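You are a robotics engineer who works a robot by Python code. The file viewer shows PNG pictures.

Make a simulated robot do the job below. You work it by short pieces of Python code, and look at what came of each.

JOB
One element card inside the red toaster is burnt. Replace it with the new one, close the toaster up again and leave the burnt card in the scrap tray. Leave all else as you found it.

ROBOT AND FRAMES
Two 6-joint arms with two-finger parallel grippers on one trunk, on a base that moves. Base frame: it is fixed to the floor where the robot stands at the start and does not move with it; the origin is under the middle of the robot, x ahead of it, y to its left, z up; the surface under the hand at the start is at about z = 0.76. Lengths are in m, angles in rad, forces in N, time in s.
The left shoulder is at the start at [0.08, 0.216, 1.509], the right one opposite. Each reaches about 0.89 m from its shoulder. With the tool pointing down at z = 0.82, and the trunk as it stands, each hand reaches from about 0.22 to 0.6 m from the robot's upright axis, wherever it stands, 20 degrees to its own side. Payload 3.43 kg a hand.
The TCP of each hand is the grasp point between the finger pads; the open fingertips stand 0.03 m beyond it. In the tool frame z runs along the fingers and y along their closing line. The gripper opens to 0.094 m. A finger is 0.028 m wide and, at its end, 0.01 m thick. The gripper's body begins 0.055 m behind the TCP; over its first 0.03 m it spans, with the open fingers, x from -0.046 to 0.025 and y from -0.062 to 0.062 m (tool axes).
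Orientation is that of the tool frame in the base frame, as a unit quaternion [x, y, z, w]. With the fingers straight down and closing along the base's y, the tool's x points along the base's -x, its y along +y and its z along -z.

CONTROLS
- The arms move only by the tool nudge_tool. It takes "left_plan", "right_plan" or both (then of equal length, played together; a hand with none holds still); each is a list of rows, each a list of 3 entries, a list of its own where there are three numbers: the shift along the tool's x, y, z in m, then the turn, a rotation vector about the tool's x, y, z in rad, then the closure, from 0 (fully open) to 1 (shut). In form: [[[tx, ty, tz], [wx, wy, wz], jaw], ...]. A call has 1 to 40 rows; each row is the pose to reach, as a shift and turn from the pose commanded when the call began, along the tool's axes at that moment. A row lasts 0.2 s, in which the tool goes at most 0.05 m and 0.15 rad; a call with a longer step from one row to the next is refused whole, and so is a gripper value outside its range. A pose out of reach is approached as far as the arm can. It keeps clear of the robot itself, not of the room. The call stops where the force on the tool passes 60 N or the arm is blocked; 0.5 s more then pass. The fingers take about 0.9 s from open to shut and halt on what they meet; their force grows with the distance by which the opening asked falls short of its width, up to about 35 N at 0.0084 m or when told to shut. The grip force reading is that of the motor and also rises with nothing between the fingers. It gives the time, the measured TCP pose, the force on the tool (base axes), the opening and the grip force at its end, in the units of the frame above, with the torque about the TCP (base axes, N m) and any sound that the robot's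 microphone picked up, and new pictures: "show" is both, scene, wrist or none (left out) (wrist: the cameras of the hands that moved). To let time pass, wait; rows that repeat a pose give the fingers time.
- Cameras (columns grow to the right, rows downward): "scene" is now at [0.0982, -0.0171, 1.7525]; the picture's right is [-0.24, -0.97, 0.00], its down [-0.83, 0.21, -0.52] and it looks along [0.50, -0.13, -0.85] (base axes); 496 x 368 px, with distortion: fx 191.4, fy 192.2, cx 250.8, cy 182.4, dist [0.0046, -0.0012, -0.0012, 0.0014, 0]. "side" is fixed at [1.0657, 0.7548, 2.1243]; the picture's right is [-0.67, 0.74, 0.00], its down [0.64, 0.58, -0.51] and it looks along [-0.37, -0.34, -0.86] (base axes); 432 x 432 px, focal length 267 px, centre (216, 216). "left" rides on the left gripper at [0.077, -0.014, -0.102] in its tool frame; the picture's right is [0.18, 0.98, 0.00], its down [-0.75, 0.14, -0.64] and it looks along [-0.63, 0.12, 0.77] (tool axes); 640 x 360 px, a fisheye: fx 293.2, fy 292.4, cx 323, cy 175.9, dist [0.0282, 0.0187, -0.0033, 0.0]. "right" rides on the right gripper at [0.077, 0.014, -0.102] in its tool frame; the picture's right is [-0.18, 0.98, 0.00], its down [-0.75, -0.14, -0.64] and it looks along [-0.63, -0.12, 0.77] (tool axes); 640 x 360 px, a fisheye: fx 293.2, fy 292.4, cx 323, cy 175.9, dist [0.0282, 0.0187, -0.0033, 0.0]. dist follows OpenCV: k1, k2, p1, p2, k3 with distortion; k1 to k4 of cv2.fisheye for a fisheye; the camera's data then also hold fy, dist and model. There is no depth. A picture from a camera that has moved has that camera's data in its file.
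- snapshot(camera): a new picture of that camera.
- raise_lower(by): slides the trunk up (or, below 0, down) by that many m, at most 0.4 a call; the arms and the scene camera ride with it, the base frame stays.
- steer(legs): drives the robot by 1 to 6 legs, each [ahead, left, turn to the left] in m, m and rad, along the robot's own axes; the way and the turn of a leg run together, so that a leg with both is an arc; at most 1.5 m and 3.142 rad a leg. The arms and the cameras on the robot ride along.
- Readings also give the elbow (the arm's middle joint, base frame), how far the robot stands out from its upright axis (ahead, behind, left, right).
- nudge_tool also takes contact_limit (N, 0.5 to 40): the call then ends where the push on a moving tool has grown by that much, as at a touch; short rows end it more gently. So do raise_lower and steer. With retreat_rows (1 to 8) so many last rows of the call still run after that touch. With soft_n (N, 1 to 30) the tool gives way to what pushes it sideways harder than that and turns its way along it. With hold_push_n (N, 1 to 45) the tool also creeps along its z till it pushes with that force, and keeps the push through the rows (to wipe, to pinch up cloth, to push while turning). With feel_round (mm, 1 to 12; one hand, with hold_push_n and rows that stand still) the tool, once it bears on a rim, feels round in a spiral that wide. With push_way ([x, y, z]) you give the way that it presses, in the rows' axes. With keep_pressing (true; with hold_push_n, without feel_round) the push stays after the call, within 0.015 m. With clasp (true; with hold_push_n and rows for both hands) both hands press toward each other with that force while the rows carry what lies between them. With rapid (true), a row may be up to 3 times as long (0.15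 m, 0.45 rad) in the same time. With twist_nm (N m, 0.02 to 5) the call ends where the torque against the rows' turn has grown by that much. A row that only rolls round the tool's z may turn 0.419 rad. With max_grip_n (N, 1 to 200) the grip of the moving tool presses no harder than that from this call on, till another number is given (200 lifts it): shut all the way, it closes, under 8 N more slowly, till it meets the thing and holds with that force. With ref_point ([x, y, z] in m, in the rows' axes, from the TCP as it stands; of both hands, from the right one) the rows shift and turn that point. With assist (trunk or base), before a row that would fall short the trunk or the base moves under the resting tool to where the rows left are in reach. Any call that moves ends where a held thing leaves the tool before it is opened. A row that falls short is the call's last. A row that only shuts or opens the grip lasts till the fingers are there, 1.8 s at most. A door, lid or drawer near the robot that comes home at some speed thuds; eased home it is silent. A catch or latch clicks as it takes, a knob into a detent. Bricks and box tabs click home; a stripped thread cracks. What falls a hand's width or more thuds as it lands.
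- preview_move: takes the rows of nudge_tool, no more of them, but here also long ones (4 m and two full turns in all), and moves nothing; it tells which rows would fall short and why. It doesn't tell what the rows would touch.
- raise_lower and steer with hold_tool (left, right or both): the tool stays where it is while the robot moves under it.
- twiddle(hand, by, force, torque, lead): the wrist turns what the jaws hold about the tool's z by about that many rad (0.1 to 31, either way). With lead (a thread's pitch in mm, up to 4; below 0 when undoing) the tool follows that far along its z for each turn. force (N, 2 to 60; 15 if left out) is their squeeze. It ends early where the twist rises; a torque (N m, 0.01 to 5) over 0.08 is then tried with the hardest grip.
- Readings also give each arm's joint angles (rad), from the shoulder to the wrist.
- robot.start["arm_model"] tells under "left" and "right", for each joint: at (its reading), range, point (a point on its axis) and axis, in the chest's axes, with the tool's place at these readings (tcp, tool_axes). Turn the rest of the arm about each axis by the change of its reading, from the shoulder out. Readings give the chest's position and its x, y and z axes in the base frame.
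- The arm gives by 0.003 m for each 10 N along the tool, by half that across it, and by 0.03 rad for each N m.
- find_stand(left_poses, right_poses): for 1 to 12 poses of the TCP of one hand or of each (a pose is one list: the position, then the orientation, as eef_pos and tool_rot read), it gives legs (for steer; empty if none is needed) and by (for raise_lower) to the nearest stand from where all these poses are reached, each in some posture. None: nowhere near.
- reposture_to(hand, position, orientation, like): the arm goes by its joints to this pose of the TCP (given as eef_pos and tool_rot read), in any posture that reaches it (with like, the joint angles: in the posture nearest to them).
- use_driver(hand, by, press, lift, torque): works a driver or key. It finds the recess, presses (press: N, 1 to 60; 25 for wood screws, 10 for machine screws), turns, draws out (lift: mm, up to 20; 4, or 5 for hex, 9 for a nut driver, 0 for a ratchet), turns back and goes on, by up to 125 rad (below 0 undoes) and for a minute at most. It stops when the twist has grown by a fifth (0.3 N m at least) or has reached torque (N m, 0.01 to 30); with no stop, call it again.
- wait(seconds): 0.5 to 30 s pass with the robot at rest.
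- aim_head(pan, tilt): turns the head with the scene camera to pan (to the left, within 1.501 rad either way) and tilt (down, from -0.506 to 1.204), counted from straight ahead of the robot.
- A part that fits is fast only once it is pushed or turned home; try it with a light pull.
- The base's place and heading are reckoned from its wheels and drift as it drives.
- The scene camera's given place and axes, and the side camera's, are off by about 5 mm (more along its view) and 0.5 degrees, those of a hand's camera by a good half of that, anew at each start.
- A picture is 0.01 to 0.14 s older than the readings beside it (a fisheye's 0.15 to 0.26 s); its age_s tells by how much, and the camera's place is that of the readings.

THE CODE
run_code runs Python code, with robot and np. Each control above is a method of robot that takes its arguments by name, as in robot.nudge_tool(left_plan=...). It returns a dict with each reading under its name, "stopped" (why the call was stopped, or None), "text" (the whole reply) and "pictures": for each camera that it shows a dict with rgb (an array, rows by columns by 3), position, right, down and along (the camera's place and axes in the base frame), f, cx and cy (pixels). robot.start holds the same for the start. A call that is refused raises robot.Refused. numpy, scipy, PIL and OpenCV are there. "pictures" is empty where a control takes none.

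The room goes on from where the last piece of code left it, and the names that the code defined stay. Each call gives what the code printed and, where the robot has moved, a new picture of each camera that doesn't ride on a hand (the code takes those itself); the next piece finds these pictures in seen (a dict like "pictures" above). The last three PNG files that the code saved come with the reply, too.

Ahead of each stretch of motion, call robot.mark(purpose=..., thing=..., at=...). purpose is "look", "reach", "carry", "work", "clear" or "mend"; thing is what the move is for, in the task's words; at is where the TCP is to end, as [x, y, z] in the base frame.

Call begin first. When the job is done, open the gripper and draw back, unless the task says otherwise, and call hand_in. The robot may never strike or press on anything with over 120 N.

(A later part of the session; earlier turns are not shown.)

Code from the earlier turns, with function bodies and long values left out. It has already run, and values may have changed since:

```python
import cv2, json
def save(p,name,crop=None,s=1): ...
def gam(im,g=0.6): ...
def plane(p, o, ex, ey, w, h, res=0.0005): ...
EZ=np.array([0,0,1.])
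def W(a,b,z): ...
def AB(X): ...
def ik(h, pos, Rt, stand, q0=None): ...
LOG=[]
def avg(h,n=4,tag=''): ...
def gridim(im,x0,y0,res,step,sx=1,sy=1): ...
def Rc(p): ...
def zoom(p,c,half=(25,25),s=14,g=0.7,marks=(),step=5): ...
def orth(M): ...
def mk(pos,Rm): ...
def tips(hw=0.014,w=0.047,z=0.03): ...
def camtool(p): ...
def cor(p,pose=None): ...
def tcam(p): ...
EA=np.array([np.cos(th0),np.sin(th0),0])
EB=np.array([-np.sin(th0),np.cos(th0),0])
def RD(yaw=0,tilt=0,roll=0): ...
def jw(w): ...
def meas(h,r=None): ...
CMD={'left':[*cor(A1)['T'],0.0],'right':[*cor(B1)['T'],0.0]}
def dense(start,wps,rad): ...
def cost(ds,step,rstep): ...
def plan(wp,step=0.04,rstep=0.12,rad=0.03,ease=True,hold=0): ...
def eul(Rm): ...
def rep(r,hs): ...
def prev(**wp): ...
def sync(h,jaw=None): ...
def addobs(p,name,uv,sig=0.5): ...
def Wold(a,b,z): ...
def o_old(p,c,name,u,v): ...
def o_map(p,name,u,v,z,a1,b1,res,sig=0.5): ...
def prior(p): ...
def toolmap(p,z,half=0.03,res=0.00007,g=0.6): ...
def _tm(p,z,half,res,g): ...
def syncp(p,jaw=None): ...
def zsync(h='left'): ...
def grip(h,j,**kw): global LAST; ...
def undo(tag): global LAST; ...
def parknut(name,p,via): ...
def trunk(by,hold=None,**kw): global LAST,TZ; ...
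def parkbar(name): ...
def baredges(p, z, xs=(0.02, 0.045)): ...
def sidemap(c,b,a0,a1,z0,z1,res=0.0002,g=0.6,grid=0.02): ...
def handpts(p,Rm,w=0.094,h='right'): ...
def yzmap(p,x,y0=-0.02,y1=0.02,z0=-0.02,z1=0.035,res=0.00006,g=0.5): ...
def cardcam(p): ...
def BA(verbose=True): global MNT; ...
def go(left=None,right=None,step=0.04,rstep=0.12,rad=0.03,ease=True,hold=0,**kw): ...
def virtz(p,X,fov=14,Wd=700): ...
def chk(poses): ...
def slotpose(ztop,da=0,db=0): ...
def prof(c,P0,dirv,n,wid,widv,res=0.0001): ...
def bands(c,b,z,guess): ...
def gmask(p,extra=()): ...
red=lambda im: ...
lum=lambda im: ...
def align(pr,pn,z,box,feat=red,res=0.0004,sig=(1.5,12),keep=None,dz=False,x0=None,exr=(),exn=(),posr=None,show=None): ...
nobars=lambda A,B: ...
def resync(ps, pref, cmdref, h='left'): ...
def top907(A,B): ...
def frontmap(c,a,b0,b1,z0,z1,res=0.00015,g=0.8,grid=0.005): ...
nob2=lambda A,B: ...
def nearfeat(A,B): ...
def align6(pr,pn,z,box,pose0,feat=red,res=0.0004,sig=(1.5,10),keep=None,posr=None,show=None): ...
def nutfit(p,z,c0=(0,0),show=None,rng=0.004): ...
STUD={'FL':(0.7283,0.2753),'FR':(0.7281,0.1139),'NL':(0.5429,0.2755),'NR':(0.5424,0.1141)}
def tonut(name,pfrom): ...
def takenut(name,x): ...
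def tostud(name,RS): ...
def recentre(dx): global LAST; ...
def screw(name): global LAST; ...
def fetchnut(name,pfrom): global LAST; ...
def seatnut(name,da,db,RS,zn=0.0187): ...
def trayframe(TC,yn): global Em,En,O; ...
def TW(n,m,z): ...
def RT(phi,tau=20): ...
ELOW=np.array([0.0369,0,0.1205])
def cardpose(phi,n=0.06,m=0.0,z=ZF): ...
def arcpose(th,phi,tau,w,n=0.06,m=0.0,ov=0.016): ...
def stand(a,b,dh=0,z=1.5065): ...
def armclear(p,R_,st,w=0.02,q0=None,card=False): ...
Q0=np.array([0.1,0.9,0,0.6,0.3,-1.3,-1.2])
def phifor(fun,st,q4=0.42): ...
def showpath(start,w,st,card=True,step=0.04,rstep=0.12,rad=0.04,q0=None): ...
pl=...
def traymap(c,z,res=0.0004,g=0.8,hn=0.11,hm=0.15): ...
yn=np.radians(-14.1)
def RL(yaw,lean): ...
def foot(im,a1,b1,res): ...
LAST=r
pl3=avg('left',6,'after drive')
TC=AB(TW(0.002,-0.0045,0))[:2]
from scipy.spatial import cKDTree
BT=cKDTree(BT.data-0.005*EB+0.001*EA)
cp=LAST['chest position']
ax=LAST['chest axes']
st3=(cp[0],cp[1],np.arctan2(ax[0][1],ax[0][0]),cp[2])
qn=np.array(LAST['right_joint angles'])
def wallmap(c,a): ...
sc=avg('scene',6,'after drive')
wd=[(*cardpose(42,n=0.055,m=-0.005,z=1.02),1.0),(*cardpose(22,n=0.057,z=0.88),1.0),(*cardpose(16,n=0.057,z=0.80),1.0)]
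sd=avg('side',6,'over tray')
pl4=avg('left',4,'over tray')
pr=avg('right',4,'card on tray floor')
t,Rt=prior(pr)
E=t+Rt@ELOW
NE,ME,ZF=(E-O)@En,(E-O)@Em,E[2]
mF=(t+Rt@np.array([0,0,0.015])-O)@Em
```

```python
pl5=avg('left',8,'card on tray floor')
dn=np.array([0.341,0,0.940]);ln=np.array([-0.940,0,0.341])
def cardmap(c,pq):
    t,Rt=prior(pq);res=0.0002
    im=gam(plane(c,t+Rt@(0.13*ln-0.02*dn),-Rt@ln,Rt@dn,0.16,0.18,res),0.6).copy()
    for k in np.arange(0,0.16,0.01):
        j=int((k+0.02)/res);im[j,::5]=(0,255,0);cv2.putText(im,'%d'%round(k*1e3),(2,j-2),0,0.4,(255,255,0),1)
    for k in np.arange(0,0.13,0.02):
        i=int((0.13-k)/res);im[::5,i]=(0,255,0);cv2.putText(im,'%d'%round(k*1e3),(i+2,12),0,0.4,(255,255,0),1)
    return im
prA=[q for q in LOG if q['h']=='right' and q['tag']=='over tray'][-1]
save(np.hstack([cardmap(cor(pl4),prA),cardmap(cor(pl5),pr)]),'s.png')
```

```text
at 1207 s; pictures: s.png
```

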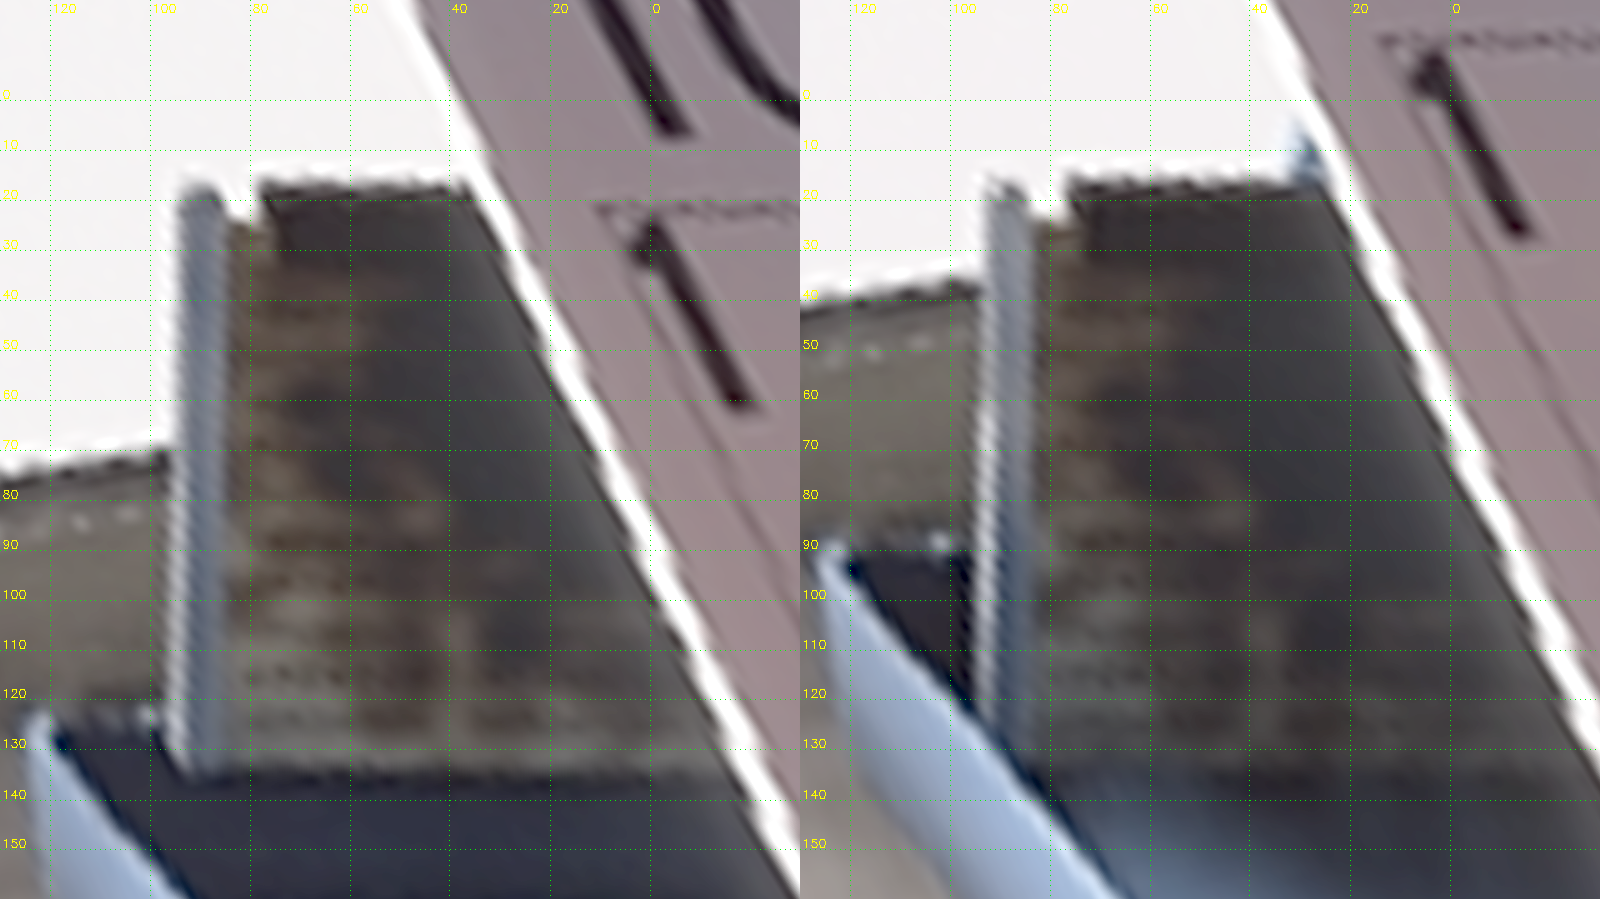

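```python
HC=0.120;t,Rt=prior(pr);E=t+Rt@(ELOW+0.008*dn);NE,ZF=(E-O)@En,E[2];print(NE,ZF)
wa=[]
for th,tau,ov,q4 in ((33,17,0.019,0.40),(42,13,0.020,0.35),(50,9,0.021,0.32),(57,5,0.021,0.32),(62,3,0.020,0.32),(66,1,0.012,0.32)):
    fun=lambda f:arcpose(th,f,tau,0.05,NE,mF,ov)
    ph_=phifor(fun,st3,q4);p_,R_=fun(ph_);wa.append((p_,R_,jw(0.05)));print(th,round(ph_,1))
pe,Re,_=wa[-1]
wu=[(pe-0.005*En+0.012*EZ,RT(7,1),jw(0.05)),(pe+0.008*En+0.05*EZ,RT(5,4),jw(0.05)),(TW(0.015,mF,0.96),RT(10,10),jw(0.06))]
S=[CMD['right'][0],CMD['right'][1],jw(0.05)]
q=showpath(S,wa+wu,st3,card=False,step=0.008,rad=0.003,q0=np.array(LAST['right_joint angles']))
rows,_=plan({'right':wa+wu},0.008,0.05,0.003);print(len(rows['right']),robot.preview_move(right_plan=rows['right'])['text'])
```

```text
0.062052998233001325 0.7623564524059714
33 11.9
42 9.7
50 9.3
57 10.1
62 10.8
66 10.1
n  0.019 m -0.005 z 0.885 e 0.000 [ 0.02  0.81  0.48  0.31 -1.01 -1.51] fore 0.103 wrist 0.199 hand 0.168 amax 0.933 zmin 0.845
n  0.014 m -0.004 z 0.880 e 0.000 [ 0.01  0.85  0.4   0.28 -1.   -1.49] fore 0.108 wrist 0.199 hand 0.166 amax 0.931 zmin 0.841
n  0.008 m -0.004 z 0.875 e 0.000 [-0.    0.85  0.38  0.25 -1.   -1.46] fore 0.107 wrist 0.195 hand 0.164 amax 0.928 zmin 0.836
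n  0.002 m -0.003 z 0.869 e 0.000 [-0.01  0.86  0.35  0.22 -1.   -1.43] fore 0.106 wrist 0.192 hand 0.163 amax 0.924 zmin 0.831
n -0.003 m -0.003 z 0.863 e 0.000 [-0.03  0.85  0.35  0.18 -0.99 -1.4 ] fore 0.103 wrist 0.187 hand 0.162 amax 0.920 zmin 0.826
n -0.008 m -0.002 z 0.857 e 0.000 [-0.04  0.85  0.33  0.14 -0.99 -1.37] fore 0.099 wrist 0.181 hand 0.161 amax 0.916 zmin 0.820
n -0.013 m -0.002 z 0.851 e 0.000 [-0.06  0.84  0.33  0.09 -0.98 -1.33] fore 0.094 wrist 0.175 hand 0.160 amax 0.912 zmin 0.814
n -0.017 m -0.001 z 0.845 e 0.000 [-0.07  0.84  0.33  0.04 -0.97 -1.28] fore 0.088 wrist 0.168 hand 0.160 amax 0.908 zmin 0.808
n -0.022 m -0.001 z 0.839 e 0.000 [-0.09  0.83  0.33 -0.   -0.96 -1.24] fore 0.082 wrist 0.160 hand 0.160 amax 0.904 zmin 0.802
n -0.029 m -0.001 z 0.837 e 0.000 [-0.11  0.82  0.34 -0.05 -0.99 -1.2 ] fore 0.079 wrist 0.157 hand 0.155 amax 0.899 zmin 0.802
n -0.032 m -0.000 z 0.845 e 0.000 [-0.11  0.8   0.4  -0.04 -1.07 -1.21] fore 0.082 wrist 0.161 hand 0.151 amax 0.898 zmin 0.810
n -0.032 m -0.000 z 0.852 e 0.000 [-0.1   0.79  0.45 -0.02 -1.12 -1.22] fore 0.085 wrist 0.166 hand 0.147 amax 0.899 zmin 0.818
n -0.029 m -0.000 z 0.860 e 0.000 [-0.1   0.79  0.49 -0.01 -1.16 -1.23] fore 0.089 wrist 0.171 hand 0.146 amax 0.902 zmin 0.825
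n -0.027 m -0.000 z 0.867 e 0.000 [-0.09  0.79  0.51  0.01 -1.19 -1.24] fore 0.093 wrist 0.175 hand 0.144 amax 0.905 zmin 0.833
n -0.024 m -0.000 z 0.874 e 0.000 [-0.08  0.79  0.54  0.02 -1.21 -1.25] fore 0.097 wrist 0.180 hand 0.143 amax 0.907 zmin 0.840
n -0.022 m -0.000 z 0.882 e 0.000 [-0.08  0.79  0.56  0.03 -1.24 -1.26] fore 0.101 wrist 0.184 hand 0.142 amax 0.910 zmin 0.848
n -0.019 m -0.000 z 0.889 e 0.000 [-0.07  0.79  0.58  0.04 -1.26 -1.27] fore 0.105 wrist 0.188 hand 0.141 amax 0.913 zmin 0.855
n -0.015 m -0.000 z 0.897 e 0.000 [-0.07  0.78  0.62  0.05 -1.28 -1.27] fore 0.107 wrist 0.190 hand 0.142 amax 0.916 zmin 0.862
n -0.012 m -0.000 z 0.904 e 0.000 [-0.06  0.78  0.65  0.06 -1.3  -1.28] fore 0.109 wrist 0.193 hand 0.142 amax 0.918 zmin 0.869
n -0.009 m -0.000 z 0.911 e 0.000 [-0.06  0.77  0.68  0.07 -1.31 -1.29] fore 0.111 wrist 0.196 hand 0.143 amax 0.921 zmin 0.875
n -0.005 m -0.000 z 0.918 e 0.000 [-0.06  0.77  0.71  0.07 -1.33 -1.29] fore 0.113 wrist 0.199 hand 0.144 amax 0.923 zmin 0.882
n -0.002 m -0.000 z 0.925 e 0.000 [-0.05  0.77  0.73  0.08 -1.34 -1.3 ] fore 0.116 wrist 0.203 hand 0.146 amax 0.926 zmin 0.888
n  0.002 m -0.000 z 0.932 e 0.000 [-0.05  0.77  0.75  0.09 -1.35 -1.3 ] fore 0.118 wrist 0.206 hand 0.148 amax 0.928 zmin 0.895
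n  0.005 m -0.000 z 0.939 e 0.000 [-0.04  0.77  0.77  0.1  -1.36 -1.31] fore 0.121 wrist 0.209 hand 0.150 amax 0.931 zmin 0.902
n  0.008 m -0.000 z 0.946 e 0.000 [-0.04  0.77  0.79  0.11 -1.37 -1.31] fore 0.124 wrist 0.213 hand 0.153 amax 0.933 zmin 0.908
n  0.012 m -0.000 z 0.953 e 0.000 [-0.04  0.77  0.81  0.11 -1.38 -1.32] fore 0.126 wrist 0.216 hand 0.155 amax 0.936 zmin 0.915
n  0.015 m -0.000 z 0.960 e 0.000 [-0.03  0.77  0.83  0.12 -1.38 -1.32] fore 0.129 wrist 0.220 hand 0.159 amax 0.938 zmin 0.922
29 every row is in reach
at 1207 s; pictures: scene, side
```

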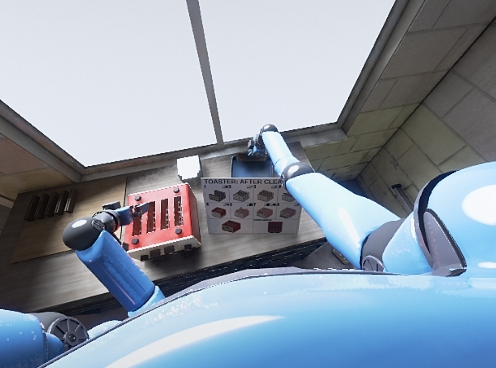

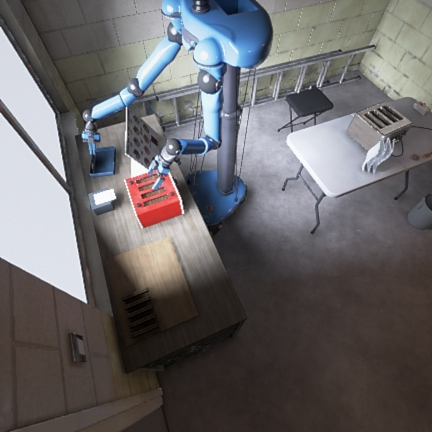

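```python
robot.mark(purpose='carry',thing='burnt card, laid flat in the scrap tray',at=wa[-1][0].tolist())
grip('right',jw(0.05))
pa=avg('right',2,'card leaning')
go(right=wa,step=0.008,rstep=0.05,rad=0.003,hold=1)
pr=avg('right',4,'card lowered');save(pr,'r.png',s=2);save(pa,'s.png',s=2)
sd=avg('side',6,'card lowered');pl4=avg('left',4,'card lowered')
save(np.hstack([zoom(sd,(130,135),(55,50),8,0.7,step=10),cv2.resize(gam(pl4['rgb'][:200,:220],0.7),None,fx=4,fy=4,interpolation=cv2.INTER_CUBIC)]),'l.png')
```

```text
t 1207.7 stopped None trunk [-0.753, 0.087]
right ab [ 0.8895 -0.2747  0.8913] ypr [ 81.74  18.94 -17.14] err mm [0.3 0.2 0.3] F [ 0.3 -0.3 -0.1] M [-0.02 -0.03  0.  ] w 0.0501 g 0.1 q [0.028, 0.763, 0.0, 0.581, 0.328, -1.023, -1.534]
  > right joints allow a turn about the tool's z of: [4.538, -1.396]
t 1210.5 stopped None trunk [-0.753, 0.087]
right ab [ 0.8374 -0.2573  0.8374] ypr [76.15  1.46 -9.98] err mm [-1.4  0.   1.2] F [0.4 0.2 0. ] M [ 0.01 -0.   -0.01] w 0.0501 g 0.1 q [-0.105, 0.766, 0.0, 0.442, -0.044, -1.035, -1.204]
  > right joints allow a turn about the tool's z of: [4.189, -1.745]
at 1210 s; pictures: scene, side, r.png, s.png, l.png
```

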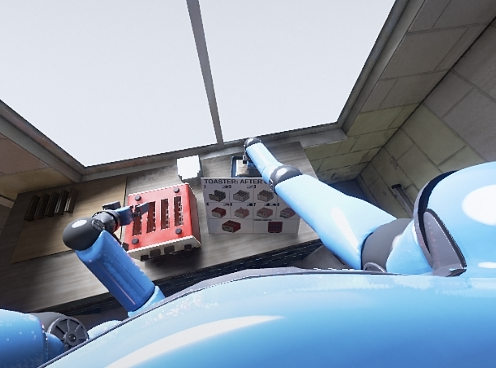

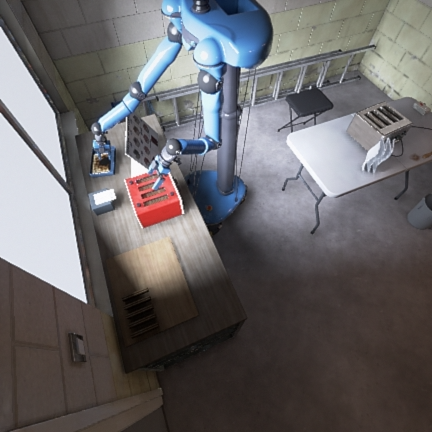

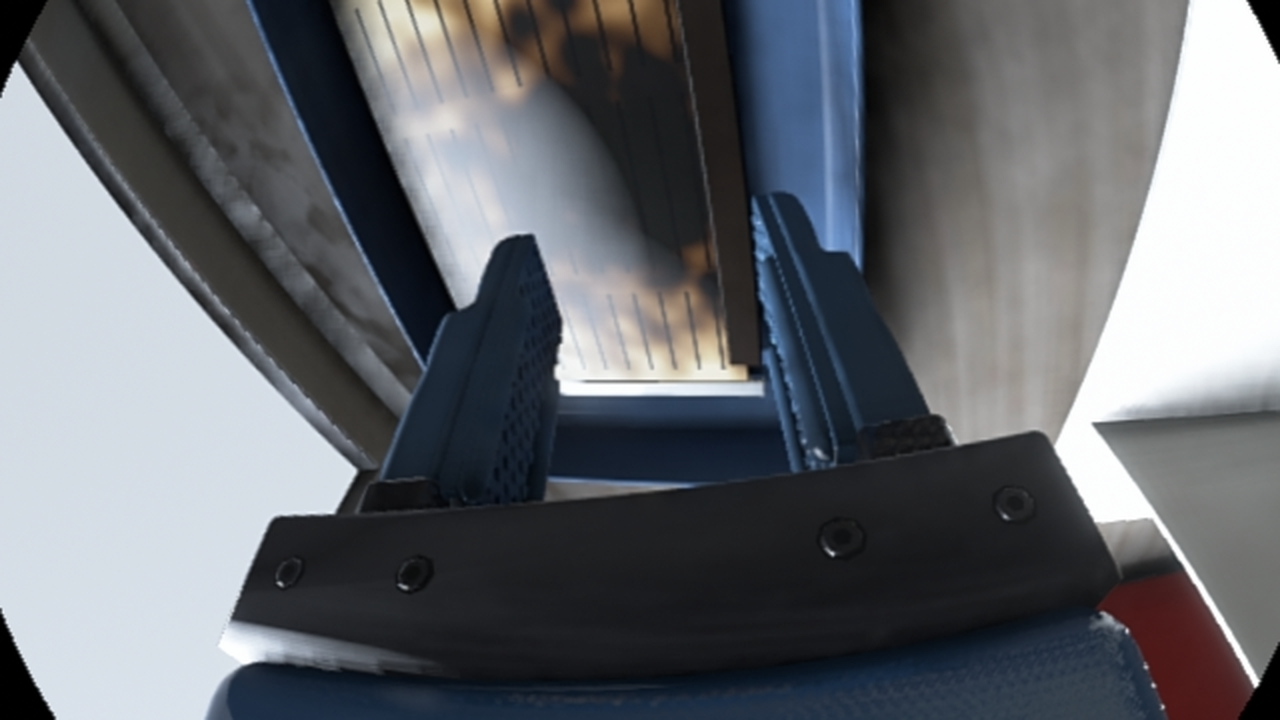

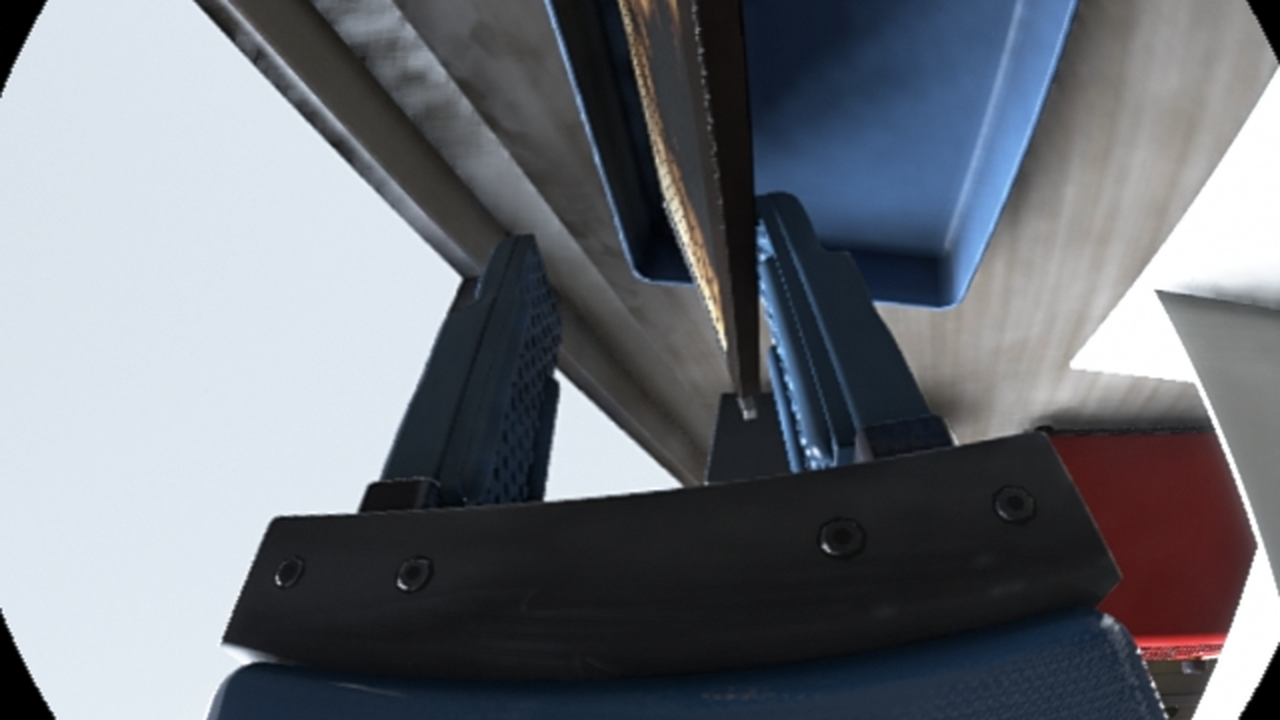

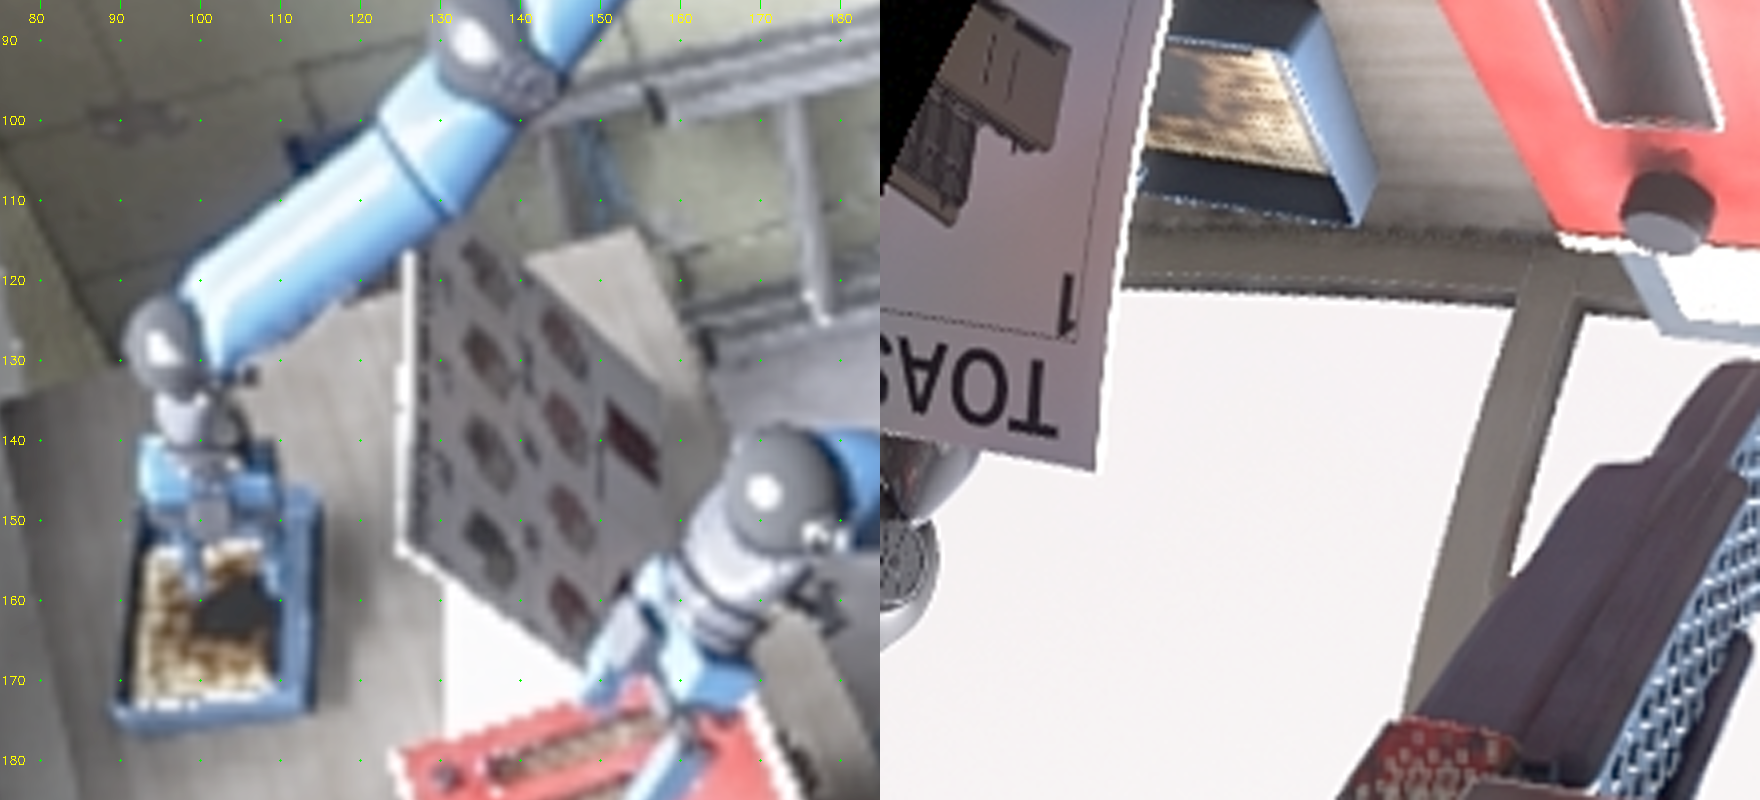

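```python
wu=[(pe+0.006*En+0.05*EZ,RT(6,4),jw(0.055)),(TW(0.018,mF,0.96),RT(13,10),jw(0.075)),(TW(-0.015,-0.01,1.09),RT(36,15),0.0),(TW(-0.18,-0.03,1.20),RT(58,15),0.0)]
q=showpath(CMD['right'],wu,st3,card=False,step=0.03,rad=0.04,q0=np.array(LAST['right_joint angles']))
robot.mark(purpose='clear',thing='burnt card in the scrap tray',at=wu[-1][0].tolist())
go(right=wu,step=0.032,rstep=0.10,rad=0.04,hold=1)
pr=avg('right',4,'end');pl6=avg('left',6,'end');sd=avg('side',8,'end');sc=avg('scene',8,'end')
save(np.hstack([zoom(sd,(140,175),(60,60),7,0.7,step=20),zoom(sc,(215,205),(100,60),7,0.7,step=20)]),'s.png',s=0.85)
save(pl6,'l.png',s=2);save(pr,'r.png',s=2)
```

```text
n -0.025 m -0.000 z 0.865 e 0.000 [-0.09  0.76  0.55  0.   -1.17 -1.24] fore 0.087 wrist 0.171 hand 0.146 amax 0.905 zmin 0.830
n -0.017 m -0.000 z 0.893 e 0.000 [-0.07  0.76  0.66  0.04 -1.28 -1.27] fore 0.100 wrist 0.185 hand 0.140 amax 0.913 zmin 0.858
n -0.005 m -0.000 z 0.919 e 0.000 [-0.06  0.74  0.77  0.07 -1.32 -1.29] fore 0.108 wrist 0.196 hand 0.142 amax 0.922 zmin 0.881
n  0.007 m -0.000 z 0.945 e 0.000 [-0.05  0.73  0.86  0.09 -1.35 -1.31] fore 0.115 wrist 0.206 hand 0.148 amax 0.929 zmin 0.905
n  0.012 m -0.001 z 0.973 e 0.000 [-0.04  0.68  1.02  0.1  -1.4  -1.32] fore 0.118 wrist 0.209 hand 0.149 amax 0.934 zmin 0.930
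n  0.007 m -0.003 z 1.002 e 0.000 [-0.04  0.61  1.22  0.1  -1.43 -1.32] fore 0.119 wrist 0.205 hand 0.143 amax 0.932 zmin 0.954
n  0.000 m -0.005 z 1.030 e 0.000 [-0.04  0.55  1.38  0.1  -1.45 -1.33] fore 0.124 wrist 0.201 hand 0.139 amax 0.927 zmin 0.978
n -0.007 m -0.007 z 1.057 e 0.000 [-0.04  0.51  1.52  0.09 -1.46 -1.34] fore 0.131 wrist 0.200 hand 0.138 amax 0.921 zmin 1.001
n -0.019 m -0.010 z 1.083 e 0.000 [-0.04  0.45  1.67  0.09 -1.46 -1.35] fore 0.140 wrist 0.198 hand 0.136 amax 0.910 zmin 1.023
n -0.038 m -0.013 z 1.104 e 0.000 [-0.05  0.4   1.8   0.07 -1.48 -1.35] fore 0.152 wrist 0.193 hand 0.129 amax 0.890 zmin 1.043
n -0.061 m -0.016 z 1.121 e 0.000 [-0.07  0.34  1.93  0.05 -1.5  -1.34] fore 0.166 wrist 0.187 hand 0.120 amax 0.866 zmin 1.058
n -0.085 m -0.019 z 1.137 e 0.000 [-0.09  0.28  2.06  0.02 -1.51 -1.34] fore 0.182 wrist 0.185 hand 0.116 amax 0.841 zmin 1.073
n -0.109 m -0.021 z 1.153 e 0.000 [-0.11  0.22  2.17 -0.01 -1.52 -1.34] fore 0.199 wrist 0.188 hand 0.112 amax 0.816 zmin 1.088
n -0.133 m -0.024 z 1.169 e 0.000 [-0.13  0.17  2.28 -0.04 -1.52 -1.34] fore 0.218 wrist 0.195 hand 0.110 amax 0.790 zmin 1.104
n -0.157 m -0.027 z 1.185 e 0.000 [-0.16  0.12  2.38 -0.07 -1.52 -1.34] fore 0.238 wrist 0.206 hand 0.110 amax 0.765 zmin 1.119
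n -0.180 m -0.030 z 1.200 e 0.000 [-0.19  0.08  2.47 -0.11 -1.52 -1.34] fore 0.257 wrist 0.219 hand 0.116 amax 0.740 zmin 1.134
t 1214.0 stopped None trunk [-0.753, 0.087]
right ab [ 0.6839 -0.2508  1.1999] ypr [ 88.75   8.01 -59.03] err mm [-0.6 -1.8 -0.1] F [-0.2 -1.   1.1] M [-0.   -0.01 -0.01] w 0.0941 g 0.0 q [-0.19, 0.07, 0.0, 2.482, -0.108, -1.52, -1.335]
  > right joints allow a turn about the tool's z of: [4.189, -1.571]
at 1214 s; pictures: scene, side, s.png, l.png, r.png
```

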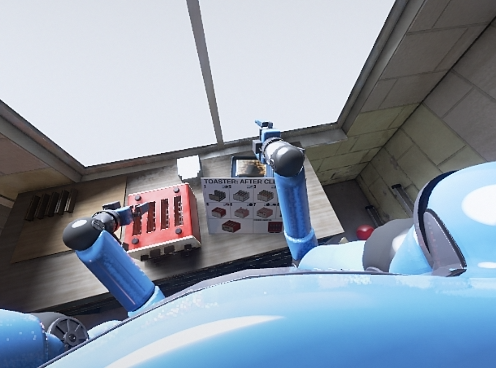

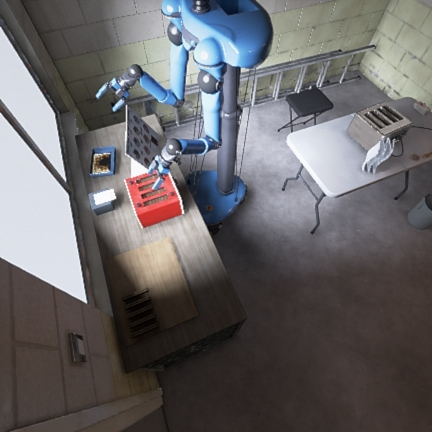

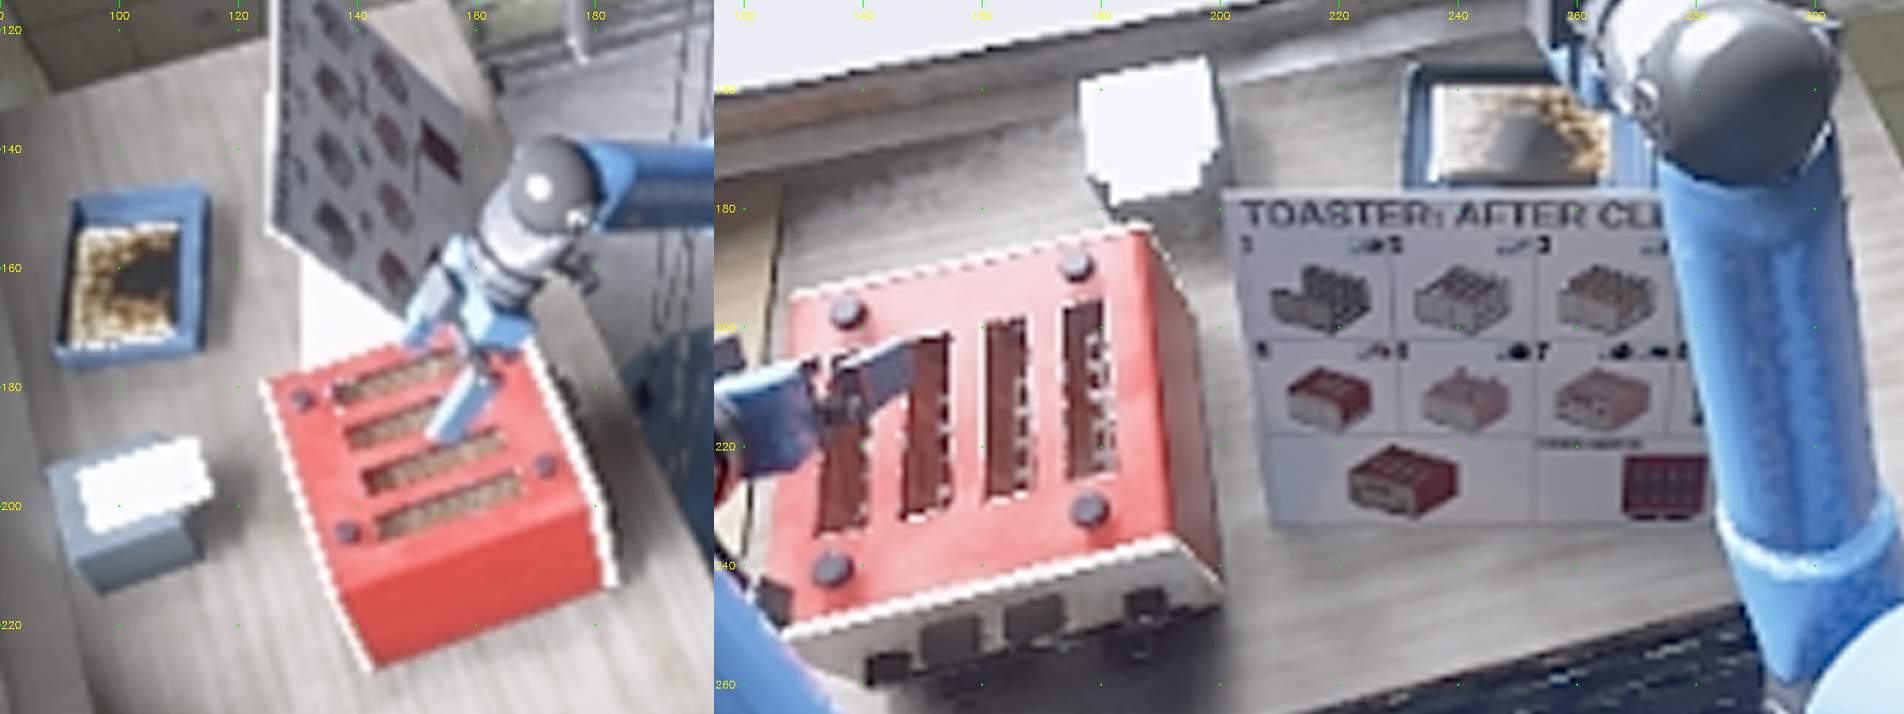

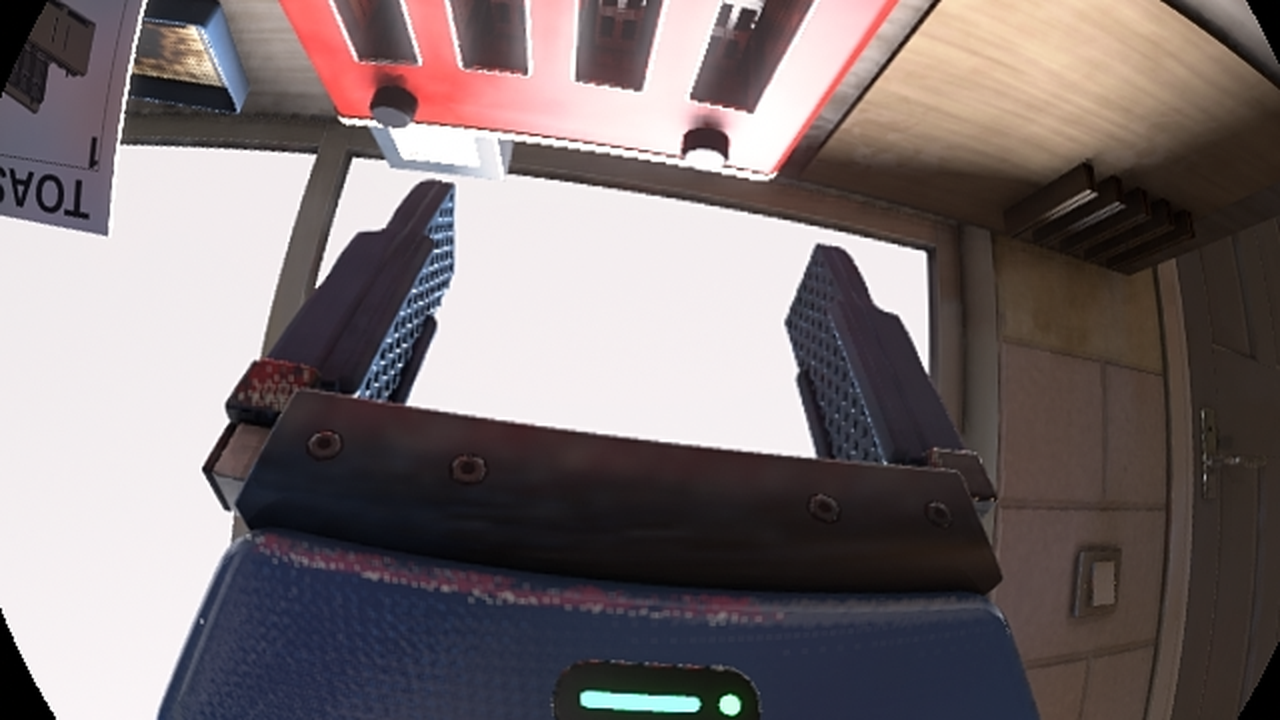

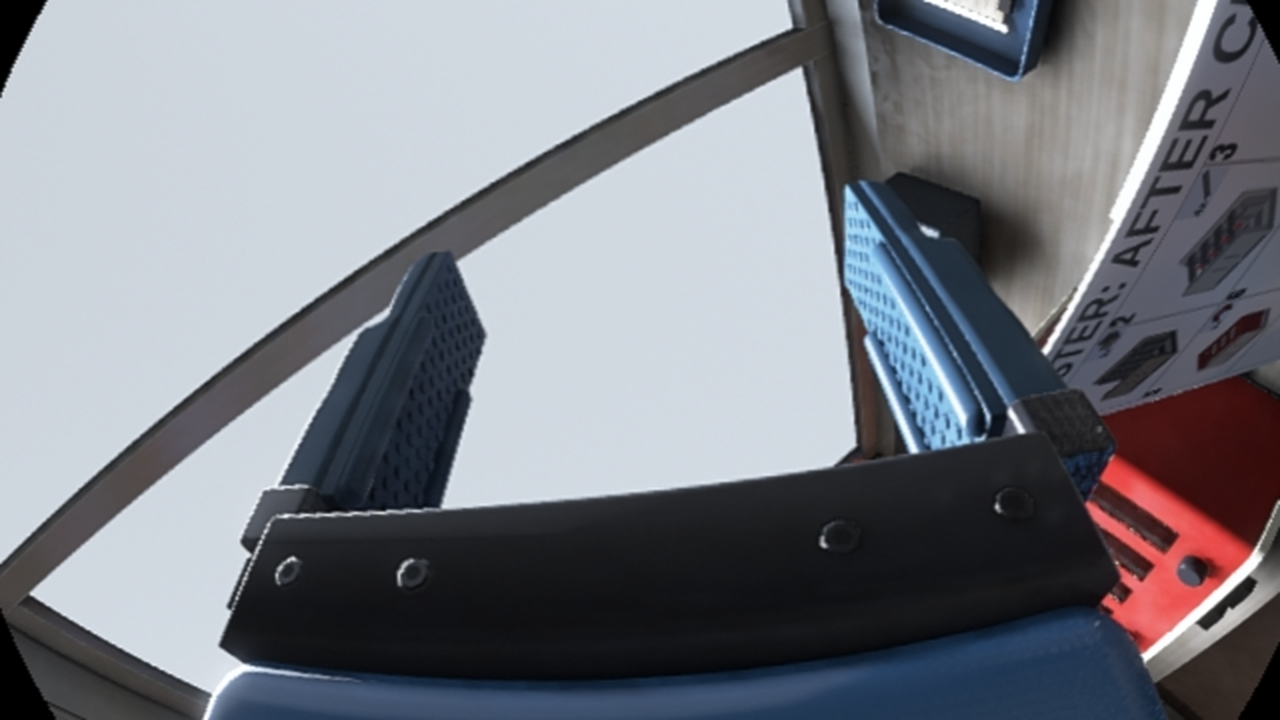

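```python
s0=robot.start['pictures']['side']['rgb'];s1=sd['rgb']
d=np.abs(cv2.GaussianBlur(s0.astype(np.float32),(0,0),0.8)-cv2.GaussianBlur(s1.astype(np.float32),(0,0),0.8)).mean(-1)
cr=lambda im:im[90:380,70:260]
save(np.hstack([cr(s0),cr(s1),np.repeat(np.clip(cr(d)*4,0,255).astype(np.uint8)[...,None],3,-1)]),'s.png',s=3.2)
# nut tops at the tight height, seen after tightening and before undoing
for tag,nm in (('FL down','FL'),('FL tw2','FL'),('NL down','NL'),('NL tw1','NL'),('NR down','NR'),('NR tw1','NR'),('FR down','FR'),('FR tw1','FR')):
    q=[q for q in LOG if q['tag']==tag and q['h']=='left'][-1];t,Rt=prior(q);c0=Rt.T@(W(*STUD[nm],0.935)-t)
    x,o=nutfit(q,c0[2],c0[:2]);off=x[0]-c0[0]*1e3
    print(tag,'implied top z %.4f'%(0.935-off*1e-3/0.64))
```

```text
nut x,y mm [0.35 0.1 ] flat radius 10.17 phase 14.6
FL down implied top z 0.9353
nut x,y mm [-0.05 -0.44] flat radius 9.98 phase 7.6
FL tw2 implied top z 0.9361
nut x,y mm [1.54 0.07] flat radius 9.99 phase 18.8
NL down implied top z 0.9326
nut x,y mm [ 0.49 -0.11] flat radius 10.01 phase 21.8
NL tw1 implied top z 0.9338
nut x,y mm [ 1.07 -1.39] flat radius 10.03 phase 1.6
NR down implied top z 0.9334
nut x,y mm [ 0.67 -0.11] flat radius 10.17 phase 2.8
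NR tw1 implied top z 0.9354
nut x,y mm [-1.18 -1.11] flat radius 9.97 phase 16.5
FR down implied top z 0.9351
nut x,y mm [ 1.96 -0.29] flat radius 9.99 phase 22.2
FR tw1 implied top z 0.9350
at 1214 s; pictures: s.png
```

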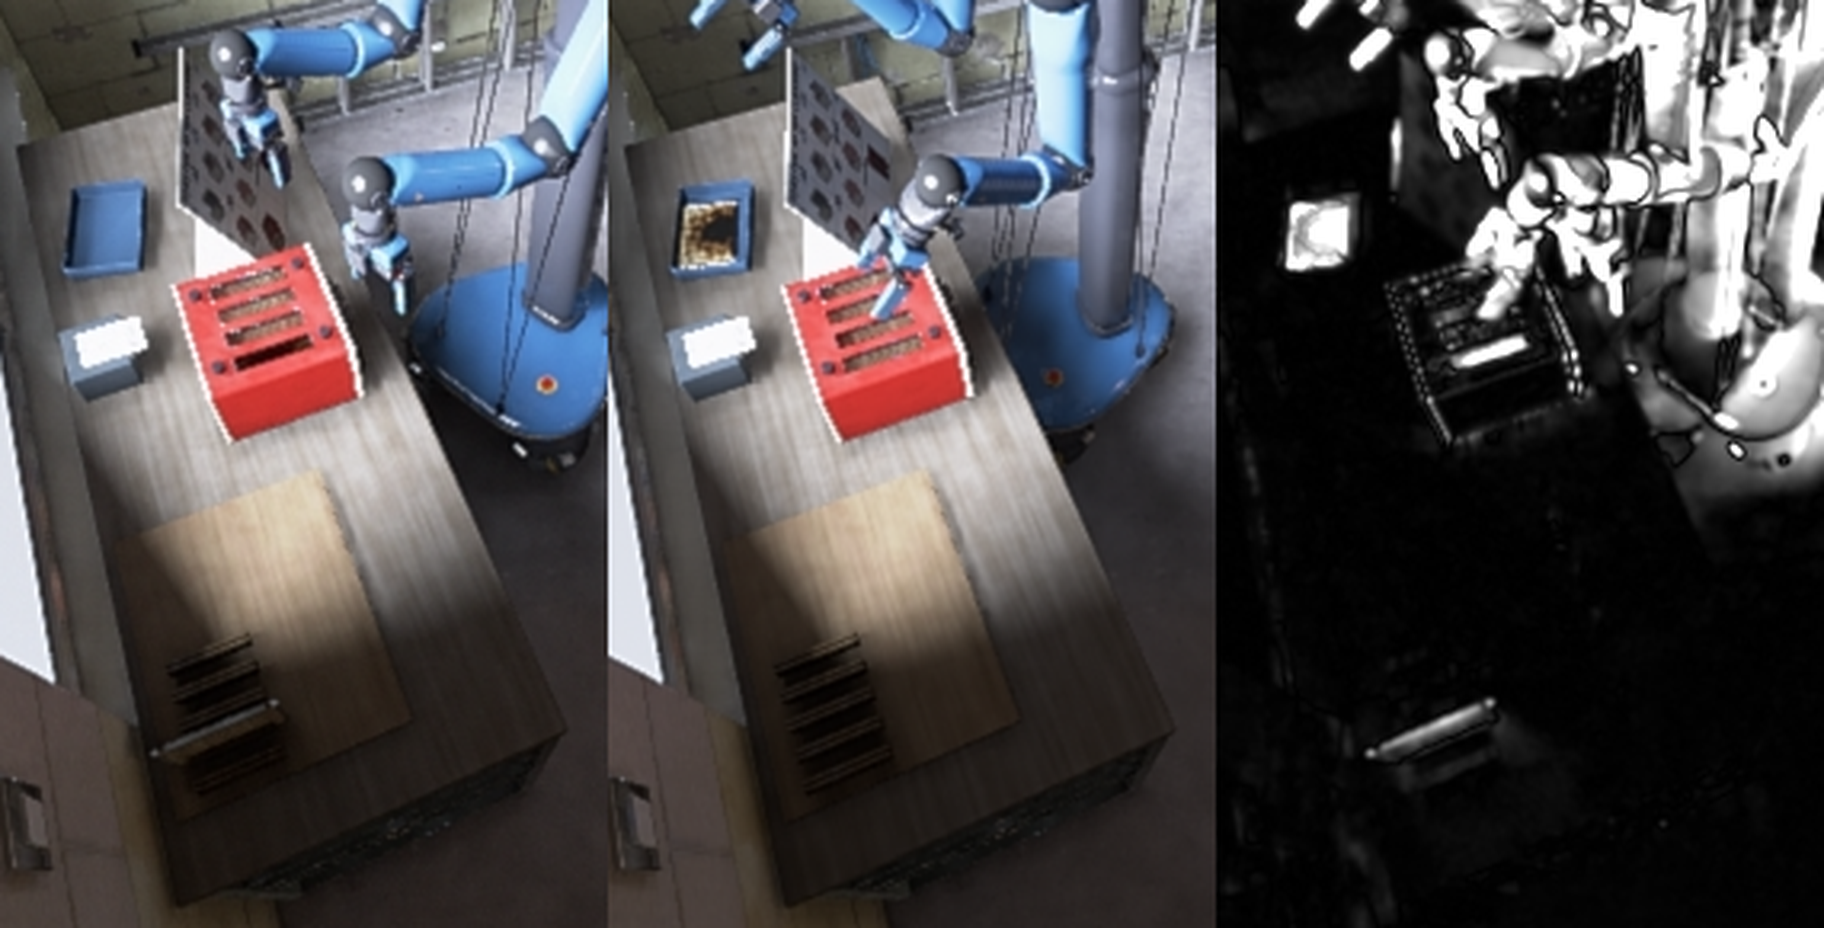

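Request:
hand_in()

```text
Handed in.
```

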